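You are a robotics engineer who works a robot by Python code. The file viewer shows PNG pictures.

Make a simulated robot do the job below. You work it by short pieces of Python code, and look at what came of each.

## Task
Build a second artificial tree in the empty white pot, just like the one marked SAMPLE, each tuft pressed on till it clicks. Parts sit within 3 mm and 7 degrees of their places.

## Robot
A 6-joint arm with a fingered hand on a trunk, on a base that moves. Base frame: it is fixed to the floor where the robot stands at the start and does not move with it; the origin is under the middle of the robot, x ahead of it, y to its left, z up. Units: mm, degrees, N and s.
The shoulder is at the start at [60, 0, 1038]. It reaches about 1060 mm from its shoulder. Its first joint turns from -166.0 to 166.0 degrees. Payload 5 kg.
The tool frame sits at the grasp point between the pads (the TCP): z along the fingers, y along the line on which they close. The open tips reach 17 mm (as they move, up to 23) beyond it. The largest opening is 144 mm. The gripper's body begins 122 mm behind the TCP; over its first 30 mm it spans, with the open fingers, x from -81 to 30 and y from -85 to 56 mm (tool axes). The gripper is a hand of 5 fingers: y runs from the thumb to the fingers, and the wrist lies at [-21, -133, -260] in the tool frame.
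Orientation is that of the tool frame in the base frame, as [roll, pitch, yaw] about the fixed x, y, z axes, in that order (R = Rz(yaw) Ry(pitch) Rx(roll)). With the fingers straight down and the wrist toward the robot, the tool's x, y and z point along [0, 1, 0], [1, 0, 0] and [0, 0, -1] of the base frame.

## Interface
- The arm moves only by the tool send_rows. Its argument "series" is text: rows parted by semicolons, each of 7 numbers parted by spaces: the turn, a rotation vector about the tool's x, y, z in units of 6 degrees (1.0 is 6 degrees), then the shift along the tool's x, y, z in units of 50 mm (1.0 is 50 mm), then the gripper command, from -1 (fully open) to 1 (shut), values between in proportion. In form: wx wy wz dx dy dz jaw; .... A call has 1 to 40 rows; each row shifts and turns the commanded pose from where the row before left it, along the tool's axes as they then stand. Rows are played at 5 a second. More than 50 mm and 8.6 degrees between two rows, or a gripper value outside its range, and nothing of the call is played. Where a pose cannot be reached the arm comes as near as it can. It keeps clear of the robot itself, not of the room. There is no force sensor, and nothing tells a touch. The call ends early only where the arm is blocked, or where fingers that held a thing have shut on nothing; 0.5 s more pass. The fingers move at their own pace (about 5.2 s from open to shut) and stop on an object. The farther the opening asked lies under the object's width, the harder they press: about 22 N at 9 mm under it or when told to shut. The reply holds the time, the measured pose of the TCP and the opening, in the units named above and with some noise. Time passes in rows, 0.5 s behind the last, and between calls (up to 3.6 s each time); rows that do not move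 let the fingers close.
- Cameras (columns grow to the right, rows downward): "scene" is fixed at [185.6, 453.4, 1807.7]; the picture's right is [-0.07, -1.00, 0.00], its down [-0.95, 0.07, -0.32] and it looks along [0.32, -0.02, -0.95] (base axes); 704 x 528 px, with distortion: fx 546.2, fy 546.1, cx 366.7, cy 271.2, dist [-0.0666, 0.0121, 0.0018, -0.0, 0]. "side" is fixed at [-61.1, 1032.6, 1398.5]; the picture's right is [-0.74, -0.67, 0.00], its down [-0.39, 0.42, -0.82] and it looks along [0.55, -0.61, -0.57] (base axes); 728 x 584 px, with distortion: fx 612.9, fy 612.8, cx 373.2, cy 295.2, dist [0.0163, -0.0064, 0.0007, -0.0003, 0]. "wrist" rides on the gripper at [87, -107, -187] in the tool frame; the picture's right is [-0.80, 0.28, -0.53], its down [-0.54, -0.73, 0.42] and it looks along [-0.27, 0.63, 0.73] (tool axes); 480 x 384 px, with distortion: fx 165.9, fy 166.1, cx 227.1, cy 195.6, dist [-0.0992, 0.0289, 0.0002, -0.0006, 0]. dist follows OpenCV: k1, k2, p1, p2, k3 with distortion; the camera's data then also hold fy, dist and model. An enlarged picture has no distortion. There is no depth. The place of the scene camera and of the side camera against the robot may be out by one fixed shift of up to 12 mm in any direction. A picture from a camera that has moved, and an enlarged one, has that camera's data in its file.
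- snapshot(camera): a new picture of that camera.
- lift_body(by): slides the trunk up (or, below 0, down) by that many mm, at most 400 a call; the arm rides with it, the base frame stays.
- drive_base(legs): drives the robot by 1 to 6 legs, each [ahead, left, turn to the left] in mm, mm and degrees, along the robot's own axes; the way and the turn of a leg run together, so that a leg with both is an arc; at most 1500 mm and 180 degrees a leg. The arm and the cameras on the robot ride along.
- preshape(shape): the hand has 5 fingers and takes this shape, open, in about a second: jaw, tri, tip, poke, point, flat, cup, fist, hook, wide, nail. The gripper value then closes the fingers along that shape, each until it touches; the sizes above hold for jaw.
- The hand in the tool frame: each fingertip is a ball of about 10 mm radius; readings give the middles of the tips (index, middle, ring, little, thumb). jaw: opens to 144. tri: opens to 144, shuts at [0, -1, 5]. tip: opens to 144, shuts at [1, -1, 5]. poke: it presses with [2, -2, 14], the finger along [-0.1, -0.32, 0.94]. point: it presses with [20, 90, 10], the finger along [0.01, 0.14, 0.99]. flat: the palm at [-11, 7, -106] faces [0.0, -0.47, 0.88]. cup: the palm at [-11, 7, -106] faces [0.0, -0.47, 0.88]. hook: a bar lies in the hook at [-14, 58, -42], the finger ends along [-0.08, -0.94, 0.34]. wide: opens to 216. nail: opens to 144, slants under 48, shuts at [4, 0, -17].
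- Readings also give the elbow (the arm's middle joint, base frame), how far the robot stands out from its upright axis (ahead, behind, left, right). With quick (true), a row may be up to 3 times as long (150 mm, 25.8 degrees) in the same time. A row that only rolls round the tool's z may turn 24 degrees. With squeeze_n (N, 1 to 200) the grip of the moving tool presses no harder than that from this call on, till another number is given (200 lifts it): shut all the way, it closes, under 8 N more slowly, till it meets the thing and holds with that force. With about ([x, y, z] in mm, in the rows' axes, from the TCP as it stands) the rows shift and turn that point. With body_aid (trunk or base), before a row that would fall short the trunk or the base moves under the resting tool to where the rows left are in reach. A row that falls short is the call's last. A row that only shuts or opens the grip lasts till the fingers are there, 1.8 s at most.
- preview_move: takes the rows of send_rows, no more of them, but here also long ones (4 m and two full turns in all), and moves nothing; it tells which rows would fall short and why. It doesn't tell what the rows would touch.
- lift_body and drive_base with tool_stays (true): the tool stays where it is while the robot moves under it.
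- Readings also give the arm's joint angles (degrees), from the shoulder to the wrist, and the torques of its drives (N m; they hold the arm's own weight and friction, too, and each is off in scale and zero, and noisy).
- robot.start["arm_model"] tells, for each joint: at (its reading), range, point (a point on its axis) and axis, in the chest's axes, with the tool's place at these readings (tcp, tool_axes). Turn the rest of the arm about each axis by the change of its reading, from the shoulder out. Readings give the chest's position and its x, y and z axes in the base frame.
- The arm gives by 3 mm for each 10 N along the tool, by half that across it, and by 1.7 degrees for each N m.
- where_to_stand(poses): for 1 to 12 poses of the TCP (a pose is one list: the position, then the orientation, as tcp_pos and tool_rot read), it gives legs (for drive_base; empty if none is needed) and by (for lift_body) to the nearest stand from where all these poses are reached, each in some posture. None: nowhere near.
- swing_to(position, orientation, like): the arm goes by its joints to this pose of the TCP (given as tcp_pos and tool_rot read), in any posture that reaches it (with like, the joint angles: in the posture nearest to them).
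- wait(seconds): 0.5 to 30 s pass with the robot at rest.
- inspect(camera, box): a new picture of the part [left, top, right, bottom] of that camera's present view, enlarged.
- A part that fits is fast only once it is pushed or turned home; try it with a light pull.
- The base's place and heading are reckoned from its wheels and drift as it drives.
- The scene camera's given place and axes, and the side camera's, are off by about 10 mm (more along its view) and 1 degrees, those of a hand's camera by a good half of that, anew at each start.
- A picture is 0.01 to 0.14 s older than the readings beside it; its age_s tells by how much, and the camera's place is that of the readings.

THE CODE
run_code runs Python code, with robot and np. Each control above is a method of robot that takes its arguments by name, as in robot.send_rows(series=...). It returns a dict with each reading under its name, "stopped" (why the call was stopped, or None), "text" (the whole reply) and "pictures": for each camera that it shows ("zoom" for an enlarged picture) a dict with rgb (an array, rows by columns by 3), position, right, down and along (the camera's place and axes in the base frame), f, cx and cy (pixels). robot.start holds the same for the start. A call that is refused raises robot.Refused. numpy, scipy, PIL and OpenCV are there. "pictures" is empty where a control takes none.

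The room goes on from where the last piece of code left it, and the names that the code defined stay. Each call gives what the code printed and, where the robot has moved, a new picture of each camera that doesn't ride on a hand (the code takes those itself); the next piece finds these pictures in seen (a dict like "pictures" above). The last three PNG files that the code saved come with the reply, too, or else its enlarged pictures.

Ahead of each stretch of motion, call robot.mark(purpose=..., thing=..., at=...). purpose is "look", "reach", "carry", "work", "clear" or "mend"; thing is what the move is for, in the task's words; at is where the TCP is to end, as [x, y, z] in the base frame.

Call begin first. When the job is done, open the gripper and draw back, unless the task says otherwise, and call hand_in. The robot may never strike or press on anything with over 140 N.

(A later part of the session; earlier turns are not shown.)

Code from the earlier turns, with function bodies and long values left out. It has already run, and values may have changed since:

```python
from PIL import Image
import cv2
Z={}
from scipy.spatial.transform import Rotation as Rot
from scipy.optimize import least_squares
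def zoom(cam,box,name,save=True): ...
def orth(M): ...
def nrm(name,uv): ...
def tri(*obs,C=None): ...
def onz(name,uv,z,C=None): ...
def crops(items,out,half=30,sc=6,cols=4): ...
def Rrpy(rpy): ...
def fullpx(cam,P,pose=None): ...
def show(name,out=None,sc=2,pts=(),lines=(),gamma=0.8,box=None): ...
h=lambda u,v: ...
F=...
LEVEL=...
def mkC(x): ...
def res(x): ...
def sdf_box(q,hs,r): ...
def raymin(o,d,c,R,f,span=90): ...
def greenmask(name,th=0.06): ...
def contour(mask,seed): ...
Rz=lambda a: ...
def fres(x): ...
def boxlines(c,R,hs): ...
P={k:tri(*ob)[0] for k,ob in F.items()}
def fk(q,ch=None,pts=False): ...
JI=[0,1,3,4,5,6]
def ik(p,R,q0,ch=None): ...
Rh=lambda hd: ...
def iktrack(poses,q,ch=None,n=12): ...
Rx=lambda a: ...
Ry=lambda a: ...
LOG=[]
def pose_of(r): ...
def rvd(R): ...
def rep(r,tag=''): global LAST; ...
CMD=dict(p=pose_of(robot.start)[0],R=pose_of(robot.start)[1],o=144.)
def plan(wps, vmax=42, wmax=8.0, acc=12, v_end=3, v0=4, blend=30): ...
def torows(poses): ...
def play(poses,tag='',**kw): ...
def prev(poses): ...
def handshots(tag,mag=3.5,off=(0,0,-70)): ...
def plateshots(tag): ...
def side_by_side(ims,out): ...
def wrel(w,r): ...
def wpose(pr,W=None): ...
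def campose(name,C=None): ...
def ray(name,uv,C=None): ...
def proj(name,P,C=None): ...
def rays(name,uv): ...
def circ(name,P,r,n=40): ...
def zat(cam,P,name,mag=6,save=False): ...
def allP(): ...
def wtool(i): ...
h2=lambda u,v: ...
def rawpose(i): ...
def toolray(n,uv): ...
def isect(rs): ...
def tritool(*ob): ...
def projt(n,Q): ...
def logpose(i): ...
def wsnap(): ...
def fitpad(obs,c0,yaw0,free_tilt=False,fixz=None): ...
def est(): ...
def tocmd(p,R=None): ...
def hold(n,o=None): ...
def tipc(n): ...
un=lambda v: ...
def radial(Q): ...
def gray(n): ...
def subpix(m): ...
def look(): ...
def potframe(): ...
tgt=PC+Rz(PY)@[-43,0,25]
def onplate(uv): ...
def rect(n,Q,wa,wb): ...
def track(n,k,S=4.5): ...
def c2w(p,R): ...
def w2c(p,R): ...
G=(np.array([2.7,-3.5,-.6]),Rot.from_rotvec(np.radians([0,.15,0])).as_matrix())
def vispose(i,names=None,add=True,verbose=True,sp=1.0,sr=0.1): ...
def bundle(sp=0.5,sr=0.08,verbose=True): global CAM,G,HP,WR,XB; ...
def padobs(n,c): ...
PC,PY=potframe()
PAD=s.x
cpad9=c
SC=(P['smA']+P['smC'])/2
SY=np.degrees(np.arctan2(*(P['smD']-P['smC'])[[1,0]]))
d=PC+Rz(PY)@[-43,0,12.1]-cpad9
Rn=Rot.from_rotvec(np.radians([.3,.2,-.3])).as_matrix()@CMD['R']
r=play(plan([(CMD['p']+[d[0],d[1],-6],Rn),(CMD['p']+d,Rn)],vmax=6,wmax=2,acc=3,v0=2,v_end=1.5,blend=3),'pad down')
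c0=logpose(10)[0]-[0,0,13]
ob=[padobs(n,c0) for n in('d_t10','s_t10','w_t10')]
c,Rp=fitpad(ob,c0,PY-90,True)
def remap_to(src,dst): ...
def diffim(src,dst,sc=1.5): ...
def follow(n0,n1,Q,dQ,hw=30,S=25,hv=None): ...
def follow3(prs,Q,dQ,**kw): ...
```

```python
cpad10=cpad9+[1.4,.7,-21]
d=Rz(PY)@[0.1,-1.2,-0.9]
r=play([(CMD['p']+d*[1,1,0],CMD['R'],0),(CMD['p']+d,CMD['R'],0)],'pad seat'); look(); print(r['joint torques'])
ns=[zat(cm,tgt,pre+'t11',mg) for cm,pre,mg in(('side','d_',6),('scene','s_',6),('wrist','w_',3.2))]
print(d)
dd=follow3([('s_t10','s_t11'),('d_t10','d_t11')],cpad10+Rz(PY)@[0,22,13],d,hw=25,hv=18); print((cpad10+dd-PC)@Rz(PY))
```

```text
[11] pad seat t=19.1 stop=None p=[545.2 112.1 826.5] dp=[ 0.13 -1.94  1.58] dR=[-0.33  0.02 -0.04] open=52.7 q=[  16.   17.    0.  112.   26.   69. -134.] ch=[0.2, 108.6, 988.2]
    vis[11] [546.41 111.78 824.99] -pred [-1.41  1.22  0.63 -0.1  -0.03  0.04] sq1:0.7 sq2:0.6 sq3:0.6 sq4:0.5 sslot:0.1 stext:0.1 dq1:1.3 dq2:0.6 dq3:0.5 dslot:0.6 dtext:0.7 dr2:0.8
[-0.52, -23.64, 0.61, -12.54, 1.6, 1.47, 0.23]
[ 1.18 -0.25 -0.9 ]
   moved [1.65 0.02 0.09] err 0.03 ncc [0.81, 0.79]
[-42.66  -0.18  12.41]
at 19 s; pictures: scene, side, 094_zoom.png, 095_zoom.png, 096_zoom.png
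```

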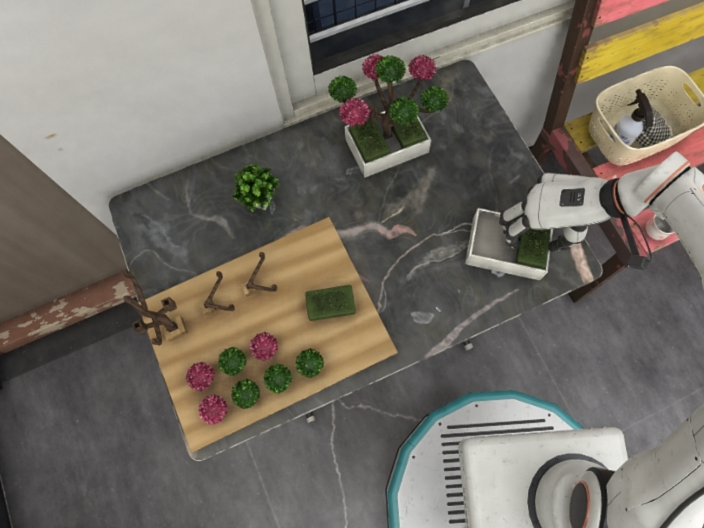

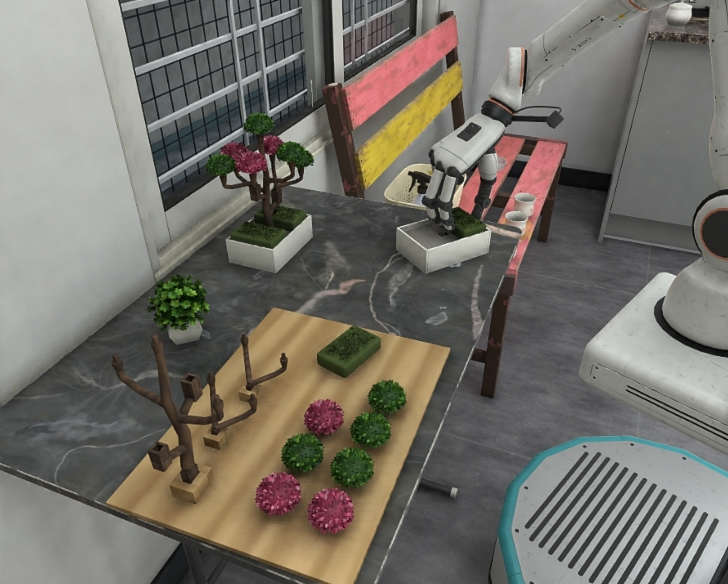

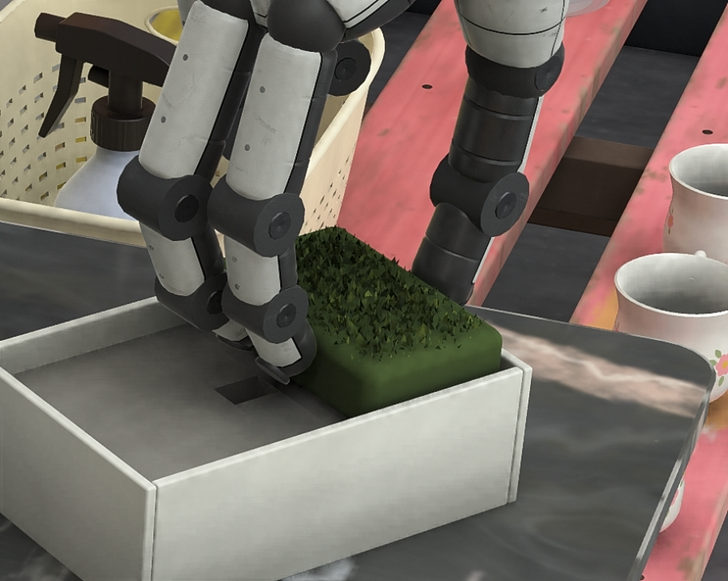

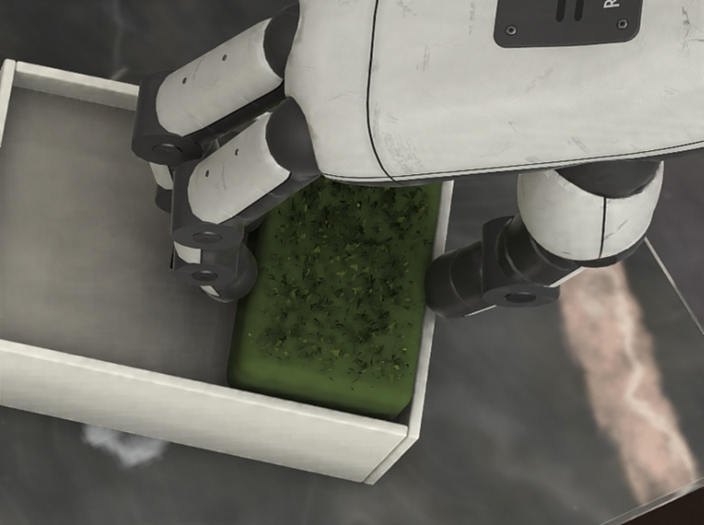

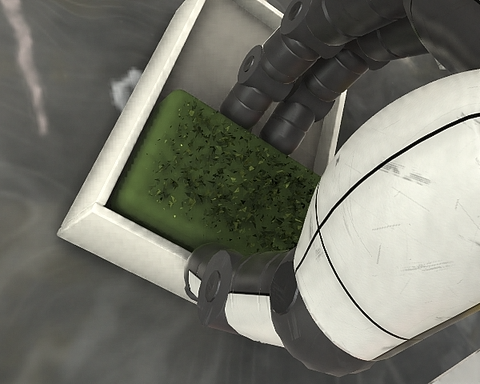

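```python
def W(p,R,o=None,v=None):
    a,b=w2c(p,R); return (a,b,o) if v is None else (a,b,o,v)
robot.mark(purpose='clear',thing='first moss pad',at=[546,112,890])
r=play(hold(1,68),'open')
R1=Rh(PAD[2]+90)@Rx(-4); g=np.array([PAD[0],PAD[1],PAD[6]-PAD[9]+25.8])+Rz(PAD[2]+90)@[0.8,0,0]
robot.mark(purpose='reach',thing='second moss pad',at=list(np.round(g)))
ps=plan([(CMD['p']+[0,0,65],None,70),W(g+[0,0,80],R1,72),W(g,R1,72,20)],vmax=42,blend=35,acc=10,v_end=2)
prev(ps); r=play(ps,'at pad1'); look()
zat('side',g,'d_t13',5); zat('wrist',g,'w_t13',4); zat('scene',PC,'s_pot13',6); zat('side',PC,'d_pot13',6)
side_by_side([show(n,False,sc=1.2,lines=tipc(n),gamma=.6) for n in('d_t13','w_t13')],'a')
L=boxlines(PC+Rz(PY)@[-43,0,12.1],Rz(PY-90),PAD[7:10])
side_by_side([show(n,False,sc=1.2,lines=L,pts=[P[k] for k in('hA','hB','hC','hD')]) for n in('s_pot13','d_pot13')],'b')
```

```text
[12] open t=20.6 stop=None p=[545.  112.2 826.2] dp=[-0.07 -1.84  1.28] dR=[-0.33  0.02 -0.04] open=67.0 q=[  16.   17.    0.  112.   26.   69. -134.] ch=[0.2, 108.6, 988.1]
19 every row is in reach
fingertips at the last pose, as now bent (base frame): [[502.0, 537.0, 790.0], [505.0, 512.0, 790.0], [447.0, 484.0, 874.0], [446.0, 467.0, 881.0], [414.0, 516.0, 786.0]]
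[13] at pad1 t=26.2 stop=None p=[459.8 521.5 791.3] dp=[ 0.84 -1.22 -1.95] dR=[0.1  0.2  0.06] open=70.4 q=[-56.  17.   0. 120. -77.  39.  95.] ch=[0.9, 110.4, 988.2]
    vis[13] [460.93 519.08 791.73] -pred [-0.84 -0.17 -1.01  0.04 -0.05 -0.03] sq1:0.5 sq2:0.2 sq3:0.2 sq4:0.1 sslot:0.2 stext:0.3 dx1:0.3 dr1:6.0 dr2:2.2
at 26 s; pictures: scene, side, a.png, b.png
```

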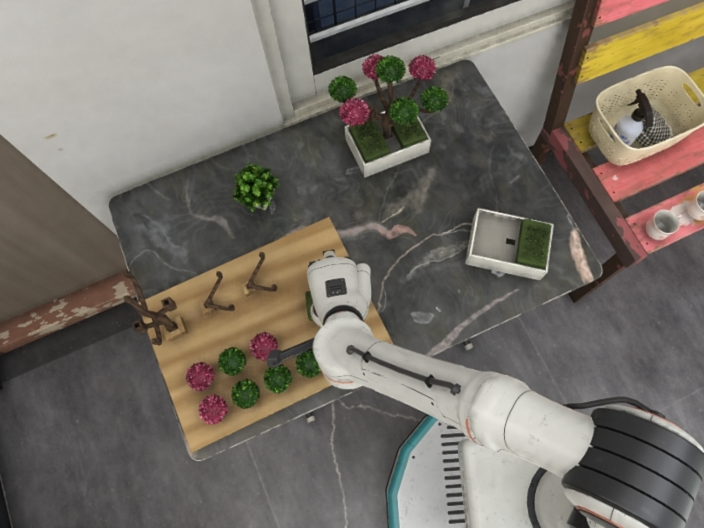

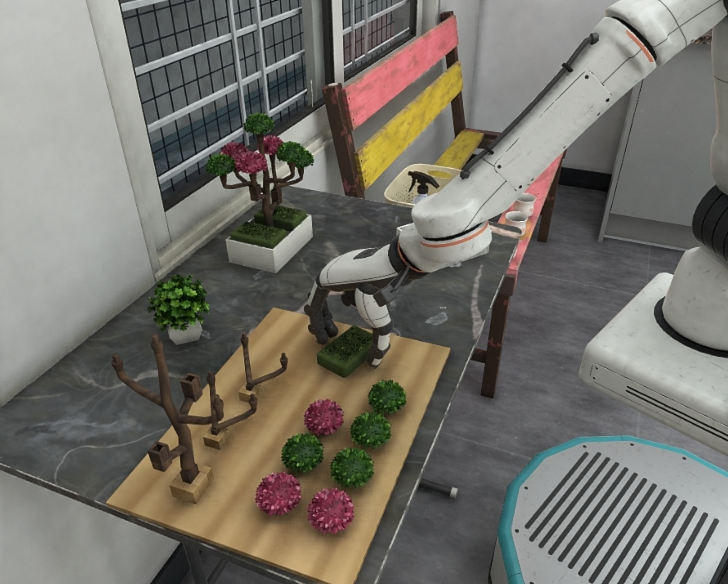

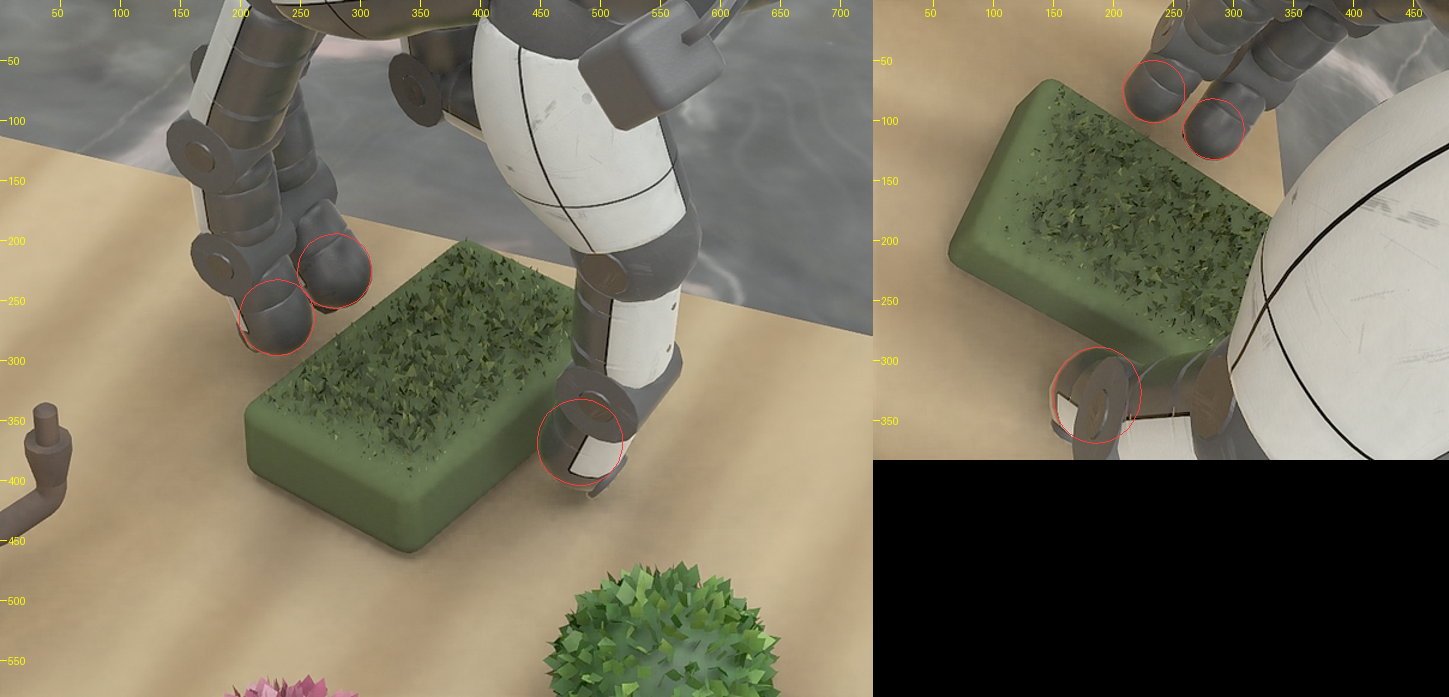

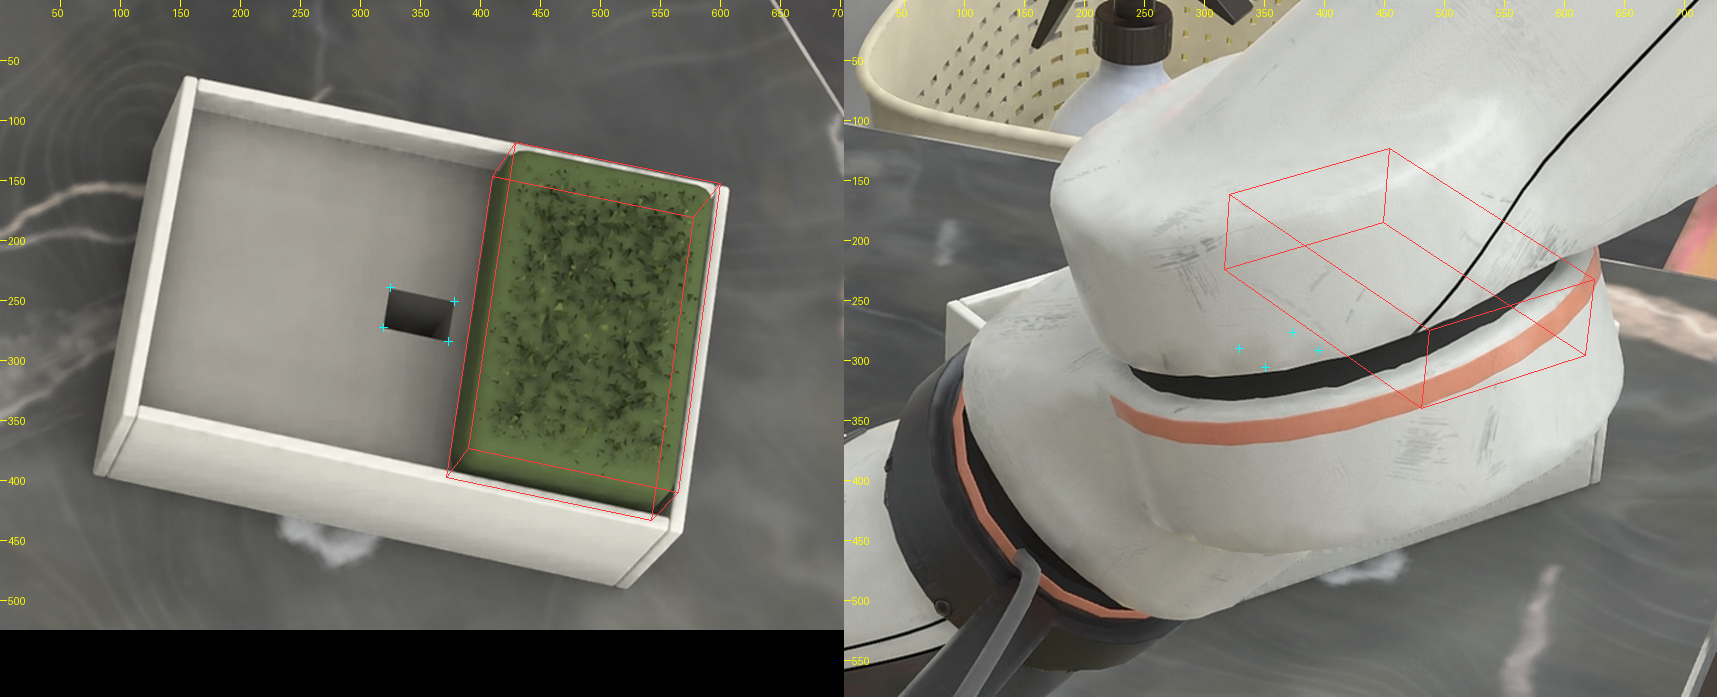

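```python
c,_=fitpad([padobs('s_pot13',PC+Rz(PY)@[-43,0,12.1])],PC+Rz(PY)@[-43,0,12.1],PY-90,fixz=PC[2]+12.1); print((c-PC)@Rz(PY))
r=play([(CMD['p']+[0.3,0,0.7],CMD['R'],0)]*2,'grip pad1',squeeze_n=12); look(); print(r['fingertips'])
tgt=PC+Rz(PY)@[44,0,25.6]
robot.mark(purpose='carry',thing='second moss pad',at=list(np.round(tgt)))
R2=Rh(PY)@Rx(-4)
assert r['opening']>48
ps=plan([(CMD['p']+[0,0,95],None),W(tgt+[0,0,65],R2),W(tgt+[0,0,20],R2,None,14)],vmax=40,blend=45,v_end=2)
r=play(ps,'pad over pot'); look()
def shots(Q,mags=(6,6,3.2),tag='t'):
    i=len(LOG)-1; ns=[]
    for cm,pre,mg in zip(('side','scene','wrist'),('d_','s_','w_'),mags):
        if mg: zat(cm,Q,pre+tag+str(i),mg); ns.append(pre+tag+str(i))
    return ns
ns=shots(tgt); c0=logpose(len(LOG)-1)[0]-[0,0,13.5]; ob=[padobs(n,c0+Rz(PY)@[0,30,5]) for n in ns]
for sel in (ob[:2],ob):
    c,Rp=fitpad(sel,c0,PY-90,True); print('in pot frame',(c-PC)@Rz(PY),rvd(Rp@Rz(PY-90).T))
side_by_side([show(n,False,sc=1,lines=boxlines(c,Rp,PAD[7:10]),pts=o[::4]) for n,o in ob],'a')
```

```text
pad [547.68 110.69 810.28 -16.4    0.     0.  ] med 0.17 inl 261 286
[-42.76  -0.34  12.1 ]
[14] grip pad1 t=27.9 stop=None p=[459.8 519.8 793. ] dp=[ 0.54 -2.92 -0.95] dR=[ 0.01  0.09 -0.04] open=52.0 q=[-56.  17.   0. 120. -76.  39.  95.] ch=[0.9, 110.4, 988.2]
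    vis[14] [461.04 518.77 793.05] -pred [-1.03 -0.48 -0.39  0.06 -0.05 -0.03] sq1:0.6 sq2:0.2 sq3:0.3 sq4:0.1 sslot:0.2 stext:0.3 dx1:0.3 dr1:6.7 dr2:2.2
[[11.5, 35.1, 5.7], [-12.1, 34.9, 4.4], [-35.0, -8.3, -87.9], [-51.0, -9.3, -95.9], [-0.4, -39.1, 3.9]]
[15] pad over pot t=33.0 stop=None p=[569.8 194.7 844.9] dp=[ 0.46 -2.76  0.23] dR=[-0.13  0.04 -0.16] open=51.0 q=[   8.   17.    0.  110.   32.   67. -130.] ch=[2.5, 108.6, 987.2]
    vis[15] [570.68 193.52 843.63] -pred [-1.38 -0.44 -0.57 -0.01 -0.07 -0.01] sq1:0.5 sq2:0.7 sq3:0.6 sq4:0.5 sslot:0.3 stext:0.2 dq1:1.8 dq2:0.4 dq3:0.9 dslot:0.3 dtext:0.4 dr2:0.2
pad [569.73 193.05 830.04 -16.53  -0.68   0.57] med 0.66 inl 312 633
in pot frame [42.47  1.97 31.44] [-0.68  0.57  0.01]
pad [569.66 192.97 829.94 -16.41  -0.72   0.62] med 0.55 inl 415 808
in pot frame [42.37  2.01 31.34] [-0.72  0.62  0.12]
at 33 s; pictures: scene, side, a.png
```

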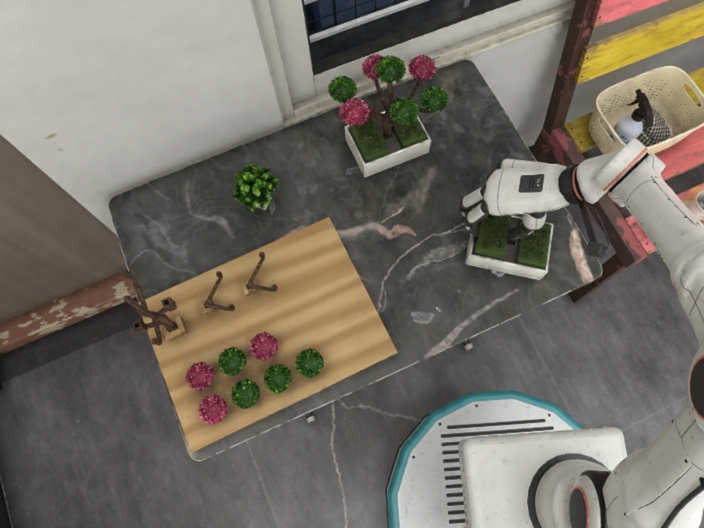

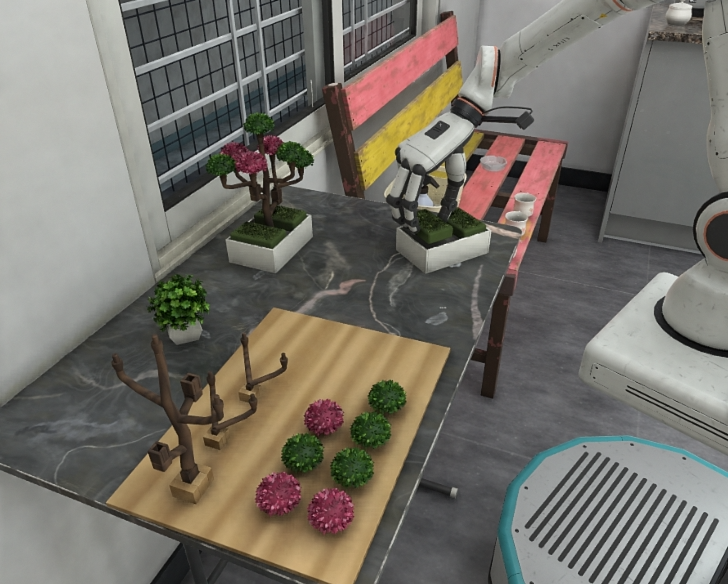

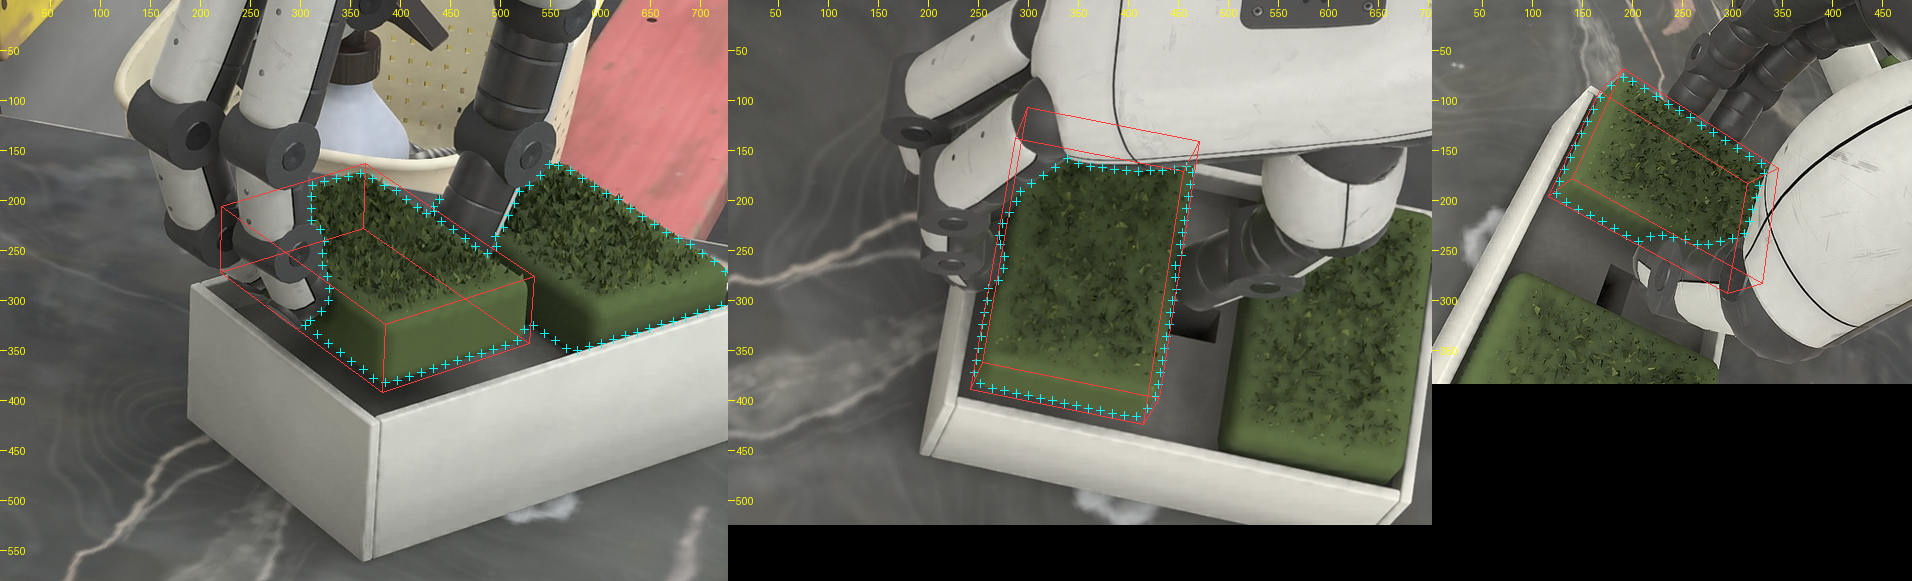

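```python
zat('wrist',PC+Rz(PY)@[25,25,0],'w_pot15',4.5)
cpad15=c; d=PC+Rz(PY)@[43,-0.2,12.0]-c; print(d)
r=play(plan([(CMD['p']+[d[0],d[1],-5],None),(CMD['p']+d,None)],vmax=6,wmax=2,acc=3,v0=2,v_end=1.5,blend=3),'pad down'); look()
ns=shots(tgt)
dd=follow3([('s_t15','s_t16'),('d_t15','d_t16')],cpad15+Rz(PY)@[0,22,13],d,hw=25,hv=18); print((cpad15+dd-PC)@Rz(PY))
side_by_side([show(n,False,sc=1,lines=boxlines(PC+Rz(PY)@[43,0,12.1],Rz(PY-90),PAD[7:10])) for n in ns],'a')
show('w_pot15',sc=2,pts=[P[k] for k in('hC','hD','potD','potDb')])
```

```text
[  2.3   -0.03 -19.34]
[16] pad down t=34.3 stop=None p=[570.7 194.9 824.8] dp=[-0.94 -2.53 -0.53] dR=[-0.13  0.04 -0.16] open=51.2 q=[   8.   19.    0.  111.   34.   65. -131.] ch=[2.5, 108.6, 987.3]
    vis[16] [572.15 194.08 824.96] -pred [-2.24  0.14  0.1  -0.04 -0.06  0.02] sq1:0.6 sq2:0.6 sq3:0.8 sq4:0.6 sslot:0.0 stext:0.0 dq1:1.2 dq2:0.8 dq3:0.4 dslot:0.8 dtext:0.8 dr2:0.9
   moved [  1.32   0.8  -18.5 ] err 0.15 ncc [0.79, 0.74]
[43.51  0.97 12.84]
at 34 s; pictures: scene, side, a.png, w_pot15.png
```

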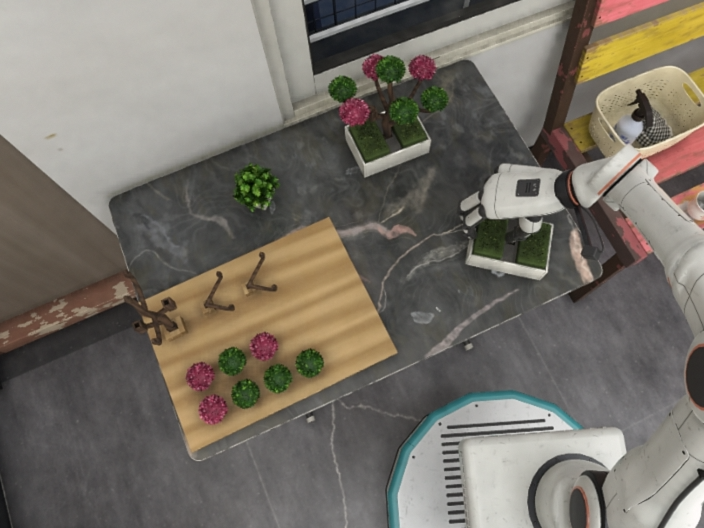

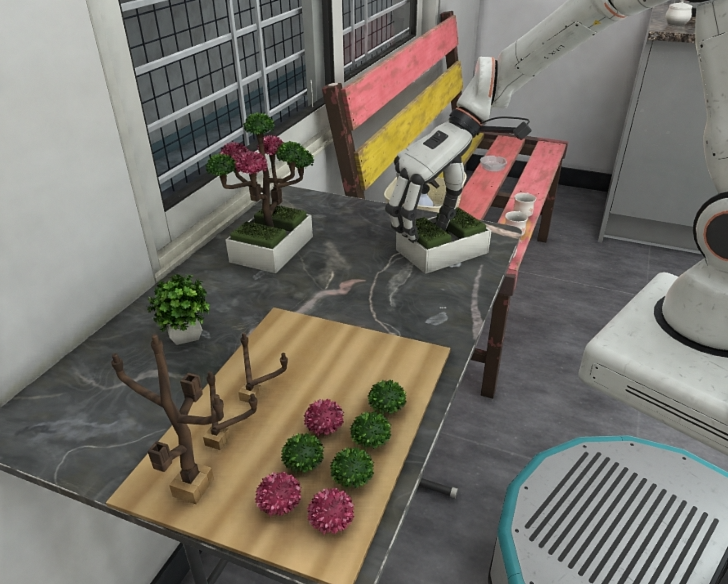

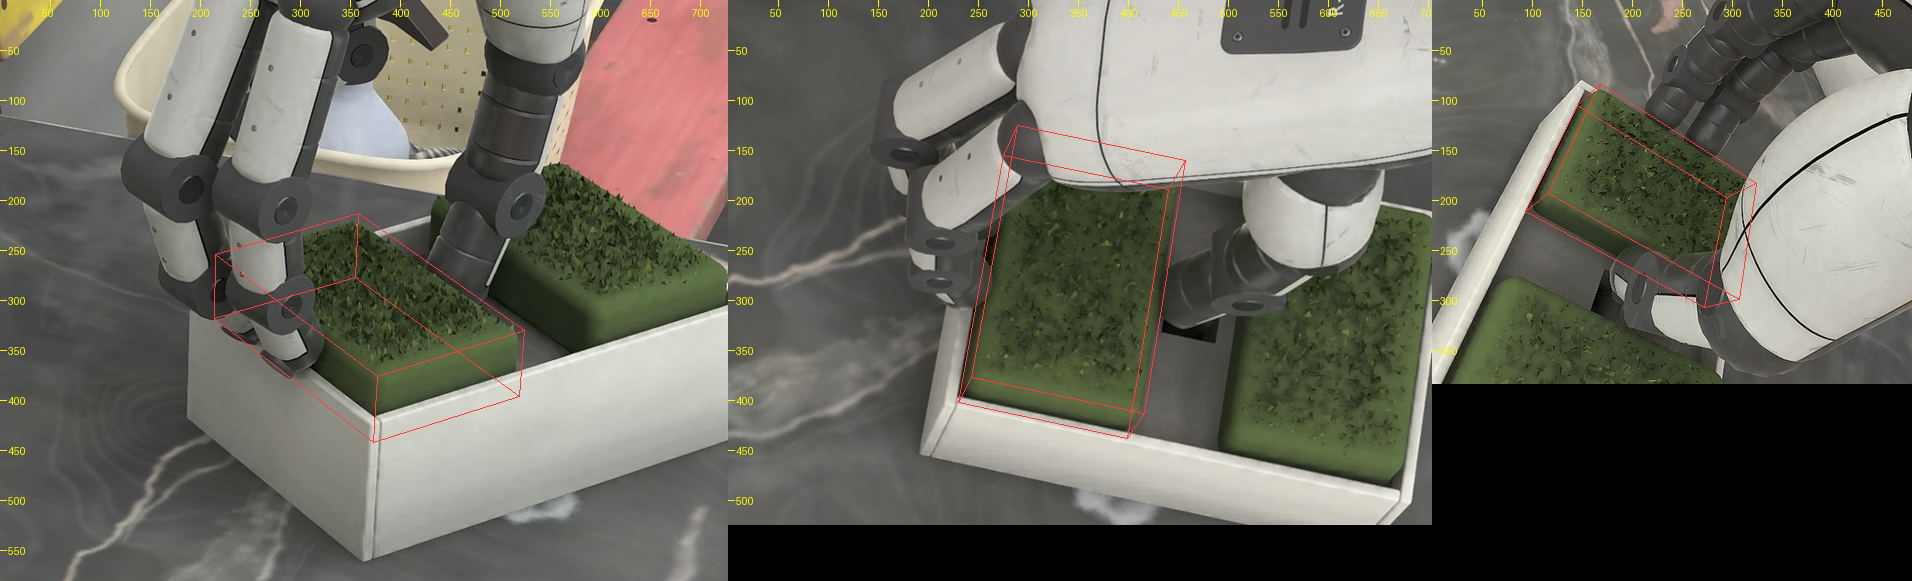

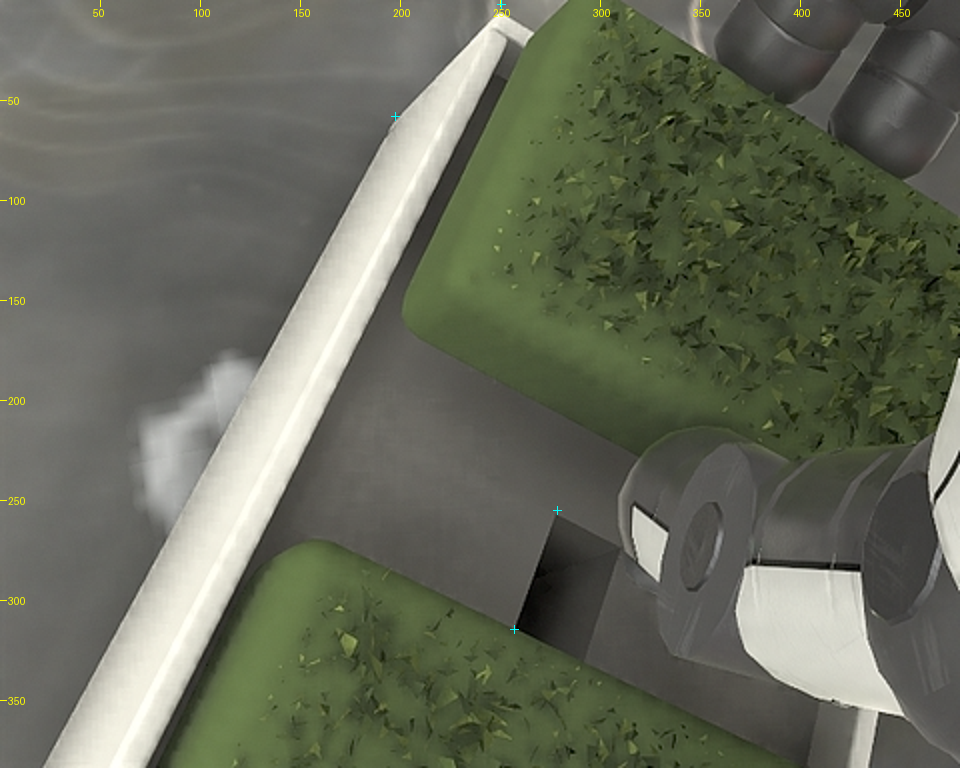

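```python
F['hD'].append(('w_pot15',h(555,515))); F['hA'].append(('w_pot15',h(619,549))); F['potD'].append(('w_pot15',h(499,13)))
bundle(sp=0.7); PC,PY=potframe(); print(PC,PY)
def rodfit(views,p0,p1,r0):
    # views: list of (name,[silhouette pixels]); fits a straight tapered rod between the heights of p0 and p1
    p0=np.array(p0,float);p1=np.array(p1,float);ax=un(p1-p0);a=un(np.cross(ax,[.1,.9,.3]));b=np.cross(ax,a)
    def get(x): return p0+x[0]*a+x[1]*b,p1+x[2]*a+x[3]*b
    def f(x):
        A,B=get(x);u=un(B-A);r=[]
        for n,uv in views:
            o,d=rays(n,uv);nn=np.cross(d,u);nn/=np.linalg.norm(nn,axis=1)[:,None];r.append(np.abs(nn@(o-A))-x[4])
        return np.concatenate(r)
    s=least_squares(f,[0,0,0,0,r0],loss='soft_l1',f_scale=.3);return get(s.x)+(s.x[4],np.abs(s.fun).mean())
def trunkframe():
    z=np.mean([P[k][2] for k in LEVEL[3]]); FL=onz('d_trunk_lo',h(473,897),z); FR=onz('s_trunk2',h(1009,576),z)
    c=(FL+FR+P['tbNL']+P['tbNR'])/4; c[2]=P['tbNLb'][2]; return c,np.degrees(np.arctan2(*(FL+P['tbNL']-FR-P['tbNR'])[[1,0]]))
tc,ty=trunkframe(); print(tc,ty)
for a,b in(((425,402),(624,363)),((490,448),(660,510)),((572,541),(700,858))):
    Q,e=tri(('s_trunk2',h(*a)),('d_trunk_hi',h(*b))); print(Q,(Q-tc)@Rz(ty),e)
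A,B,rr,e=rodfit([('d_trunk_hi',[h(617,560),h(711,530),h(628,700),h(731,680),h(639,810),h(749,800)]),('s_trunk2',[h(466,473),h(519,427),h(500,523),h(551,462),h(532,566),h(590,501)])],tc+[0,0,168],tc+[0,0,202],5.5)
print(A,B,(A-tc)@Rz(ty),(B-tc)@Rz(ty),rr,e)
side_by_side([show(n,False,sc=1.2,lines=[[A,B]],gamma=.6) for n in('d_trunk_hi','s_trunk2')],'a')
for k in('ttop','tfar','tnear'): print(k,(P[k]-tc)@Rz(ty))
```

```text
[('q1', 'd_pl9', 2.5), ('q1', 'd_pl15', 2.2), ('smD', 's_smp_pot', 2.1), ('q1', 's_pl7', 1.9), ('potDb', 'd_pot', 1.8), ('potD', 's_pot', 1.6), ('q1', 's_pl8', 1.6), ('potD', 'd_pot', 1.6), ('q1', 's_pl3', 1.6), ('b2near', 'w_br3', 1.4)]
cost 75.6 n 600 [-3.75 -0.09 10.24  0.54  0.17  0.63 -2.63  2.22 -2.47 -0.07 -0.03  0.62 -5.15  1.56  3.95 -1.42  6.45  5.04  0.19  0.23 -0.19 -0.   -0.07 -0.  ]
2 [-0.82  0.47 -0.13 -0.02 -0.05 -0.01]
3 [ 0.38  0.2   0.45  0.    0.04 -0.04]
7 [ 0.75 -0.26  0.3  -0.01  0.05  0.06]
8 [ 0.61 -0.38  0.75  0.01  0.02  0.02]
9 [ 1.2  -0.3  -0.53  0.01  0.06  0.02]
10 [-0.35  0.56 -0.18 -0.03 -0.01  0.02]
11 [-0.04  0.76  0.63 -0.05  0.01  0.02]
13 [-0.17 -0.08 -0.97  0.01 -0.02 -0.05]
14 [-0.35 -0.39 -0.36  0.02 -0.02 -0.05]
15 [-0.02 -0.39 -0.28  0.1  -0.07 -0.01]
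16 [-0.9  -0.05  0.2  -0.   -0.03  0.  ]
[560.68 151.08 798.5 ] 73.50910992661596
[428.12 828.43 766.82] 112.59341420249648
[428.26 828.17 986.55] [ -0.29  -0.03 219.73] 0.11698661392627054
[427.6  828.14 966.22] [ -0.07   0.59 199.4 ] 0.7248498044148888
[425.79 834.61 920.83] [  6.6   -0.22 154.01] 0.44827483253803
[426.3  833.21 934.82] [428.56 828.24 968.82] [  5.11  -0.16 168.  ] [ -0.35  -0.34 202.  ] 5.27727280523914 0.36458915302141404
ttop [ -0.13  -0.08 241.6 ]
tfar [ -0.17 -62.14 197.6 ]
tnear [  0.03  61.93 177.66]
at 34 s; pictures: a.png
```

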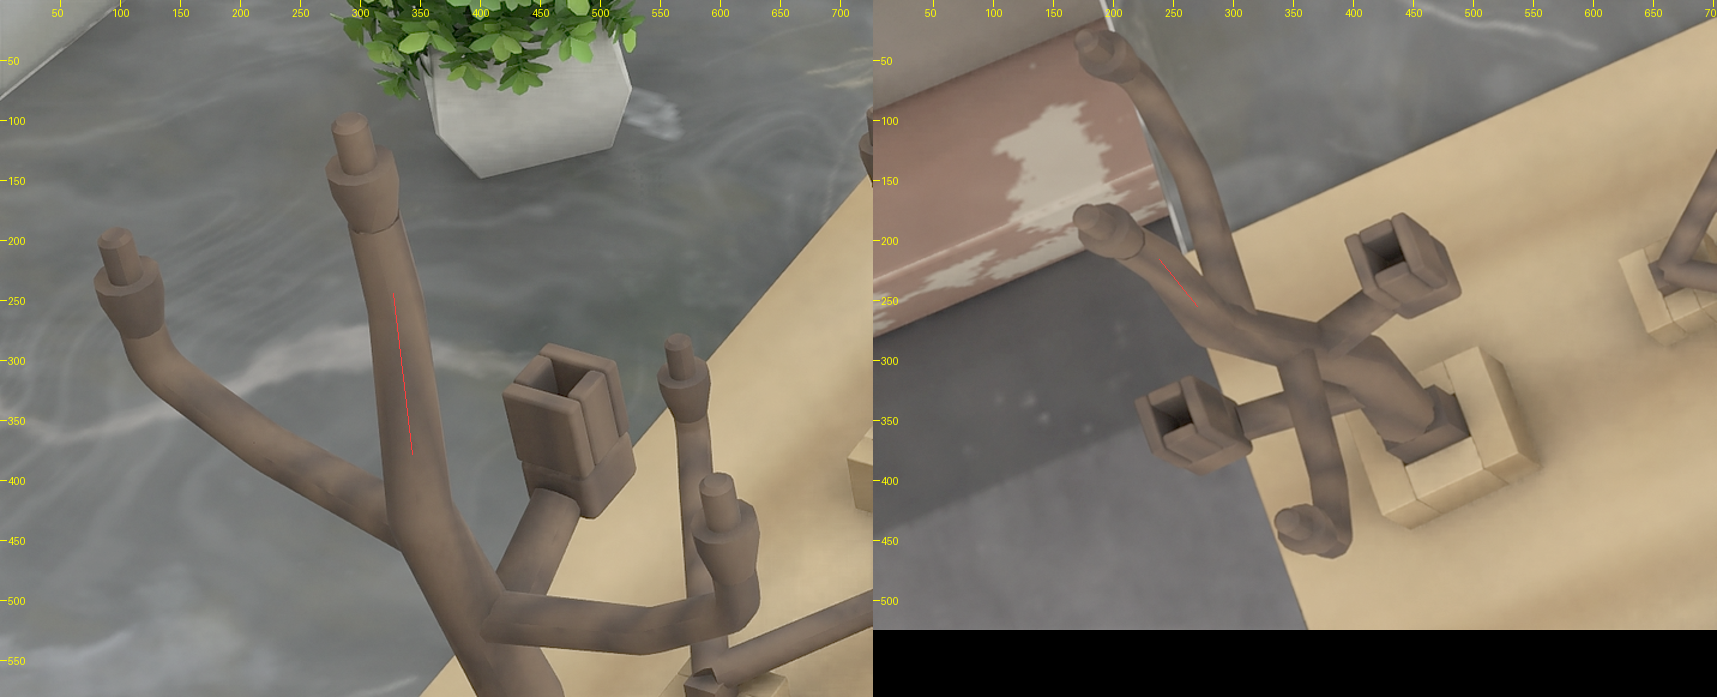

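```python
def Rside(az,tilt=0):
    z=np.array([np.cos(np.radians(az)),np.sin(np.radians(az)),0]);x=np.array([0,0,1.]);return np.array([x,np.cross(z,x),z]).T@Ry(tilt)
RS=Rside(ty,3.5); print(RS.T@np.eye(3),RS[:,2])
gT=tc+Rz(ty)@[0.5,0,200]-RS@[0,-0.6,5.0]
CH=np.array(LAST['chest position']); q=np.array(LAST['joint angles'])
def qtrack(ps,q=None,step=2):
    q=np.array(LAST['joint angles']) if q is None else q
    for i,(p,R,o) in enumerate(ps):
        q2,e=ik(p,R,q,CH)
        if i%step==0 or i==len(ps)-1: print(i,np.round(p),np.round(q2[JI]),round(e,1),'dq',np.abs(q2-q).max().round(),'wrist',np.round(p+R@[-21,-133,-260]))
        q=q2
    return q
pre=gT-RS[:,2]*75+[0,0,25]
ps=plan([(CMD['p']+[0,0,110],None,62),W(np.array([500,480,1000]),Rot.from_rotvec(np.radians(rvd(RS@CMD['R'].T))*.6).as_matrix()@CMD['R'],40),W(pre,RS,40),W(gT,RS,34,16)],vmax=42,blend=45,acc=9,v_end=2)
prev(ps); q=qtrack(ps)
RS2=Rside(PY,3.5)
for q_,e in iktrack([(gT+[0,0,100],RS),(PC+[0,0,270],RS2),(PC+[0,0,170],RS2)],q,CH): print(np.round(q_),e,np.round(fk(q_,CH,True)[2][[3,5]]))
```

```text
[[ 0.02 -0.06  1.  ]
 [ 0.92  0.38  0.  ]
 [-0.38  0.92  0.06]] [-0.38  0.92  0.06]
26 every row is in reach
fingertips at the last pose, as now bent (base frame): [[459.0, 844.0, 979.0], [458.0, 846.0, 953.0], [457.0, 739.0, 925.0], [458.0, 733.0, 908.0], [391.0, 815.0, 966.0]]
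0 [572. 197. 833.] [   7.   18.  111.   33.   66. -130.] 0.0 dq 1.0 wrist [ 549.   47. 1084.]
2 [572. 197. 875.] [   7.   14.  109.   29.   70. -127.] 0.0 dq 3.0 wrist [ 549.   47. 1125.]
4 [567. 214. 934.] [   6.   11.  105.   25.   77. -120.] 0.0 dq 4.0 wrist [ 553.   55. 1179.]
6 [550. 282. 955.] [   2.   13.  104.   30.   81. -110.] 0.0 dq 5.0 wrist [ 562.   87. 1173.]
8 [531. 355. 971.] [  -2.   14.  106.   39.   82. -100.] 0.0 dq 5.0 wrist [ 561.  125. 1150.]
10 [512. 427. 988.] [ -7.  15. 109.  52.  81. -93.] 0.0 dq 6.0 wrist [ 550.  169. 1120.]
12 [495. 502. 999.] [-14.  17. 113.  67.  78. -87.] 0.0 dq 8.0 wrist [ 529.  224. 1083.]
14 [483. 582. 996.] [-23.  21. 114.  84.  74. -86.] 0.0 dq 9.0 wrist [ 505.  294. 1040.]
16 [471. 663. 992.] [-33.  27. 113. 102.  72. -87.] 0.0 dq 9.0 wrist [475. 370. 997.]
18 [461. 732. 989.] [-41.  33. 109. 118.  72. -87.] 0.0 dq 7.0 wrist [446. 440. 963.]
20 [452. 768. 984.] [-45.  36. 106. 125.  71. -87.] 0.0 dq 3.0 wrist [429. 478. 949.]
22 [441. 796. 977.] [-48.  39. 104. 129.  70. -88.] 0.0 dq 2.0 wrist [417. 507. 940.]
24 [430. 822. 969.] [-51.  41. 101. 132.  68. -89.] 0.0 dq 2.0 wrist [407. 533. 932.]
25 [428. 828. 967.] [-52.  42. 100. 133.  68. -89.] 0.0 dq 1.0 wrist [404. 538. 930.]
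[-51.  31.   0. 100. 132.  58. -79.] 1.9578091934674416e-05 [[ 198.  274. 1271.]
 [ 407.  535. 1029.]]
[ 29.   4.   0. 139.  84.  93. -82.] 3.585643457675531e-06 [[ 119.   75. 1338.]
 [ 360.  -59. 1031.]]
[  29.   21.    0.  139.   82.  102. -101.] 1.4862512165647879e-05 [[ 205.   27. 1304.]
 [ 360.  -59.  931.]]
at 34 s; pictures: scene, side
```

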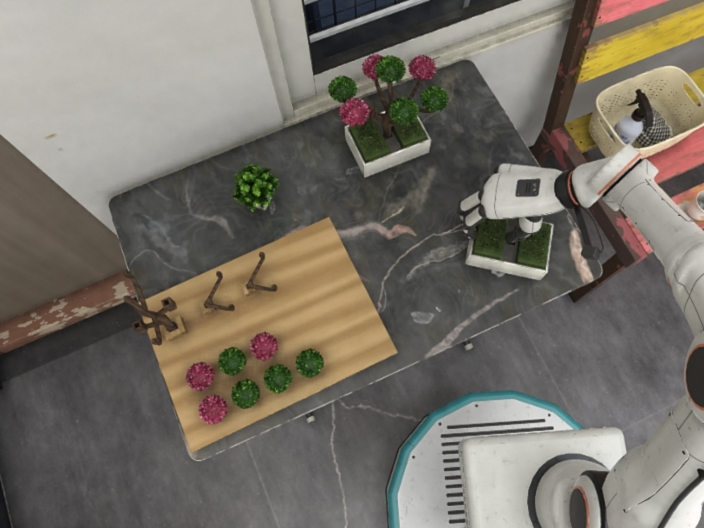

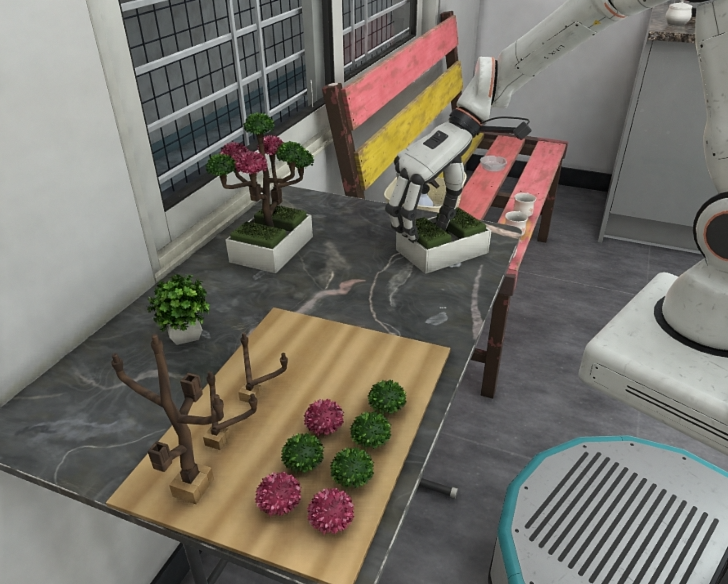

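```python
robot.mark(purpose='clear',thing='second moss pad',at=[572,194,900])
r=play([(CMD['p']+[0.6,-0.5,-0.2],CMD['R'],0),(CMD['p']+[0.6,-0.5,-0.2],CMD['R'],0),(CMD['p']+[0.6,-0.5,-0.2],CMD['R'],63)],'open'); print(r['fingertips'])
assert r['opening']>59
robot.mark(purpose='reach',thing='trunk',at=list(np.round(gT)))
ps=plan([(CMD['p']+[0,0,110],None,63),W(np.array([500,480,1000]),Rot.from_rotvec(np.radians(rvd(RS@CMD['R'].T))*.6).as_matrix()@CMD['R'],36),W(pre,RS,32),W(gT-RS[:,2]*18+[0,0,3],RS,32,16)],vmax=42,blend=45,acc=9,v_end=2,v0=3)
r=play(ps,'before trunk'); look(); print(r['fingertips'])
ns=shots(gT,(3.5,5,4))
side_by_side([show(n,False,sc=1,lines=tipc(n),pts=[P[k] for k in('ttop','tfar','tnear')],gamma=.6) for n in ns],'a')
ns=shots(PC,(6,6,0),'pot')
L=boxlines(PC+Rz(PY)@[-43,0,12.1],Rz(PY-90),PAD[7:10])+boxlines(PC+Rz(PY)@[43,0,12.1],Rz(PY-90),PAD[7:10])
side_by_side([show(n,False,sc=1.2,lines=L,pts=[P[k] for k in('hA','hB','hC','hD')]) for n in ns],'b')
```

```text
[17] open t=36.1 stop=None p=[572.4 193.5 824.6] dp=[ 0.16 -3.43 -0.53] dR=[-0.13  0.04 -0.16] open=62.3 q=[   8.   19.    0.  111.   34.   65. -131.] ch=[2.5, 108.6, 987.2]
[[12.5, 42.9, 5.3], [-12.3, 40.3, 6.3], [-34.7, -9.5, -83.0], [-51.9, -11.6, -89.5], [-0.4, -43.0, 2.9]]
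[18] before trunk t=42.1 stop=None p=[436.8 808.9 967.1] dp=[ 2.06 -2.52 -1.95] dR=[-0.43 -0.08 -0.09] open=33.7 q=[-49.  40.   0. 102. 130.  69. -89.] ch=[1.7, 110.0, 986.6]
    vis[18] [437.3  807.93 968.41] -pred [0. 0. 0. 0. 0. 0.] 
[[11.9, 26.2, 5.5], [-11.7, 25.7, 5.2], [-34.8, -10.0, -79.1], [-52.4, -11.9, -88.1], [-0.4, -27.6, 3.6]]
at 42 s; pictures: scene, side, a.png, b.png
```

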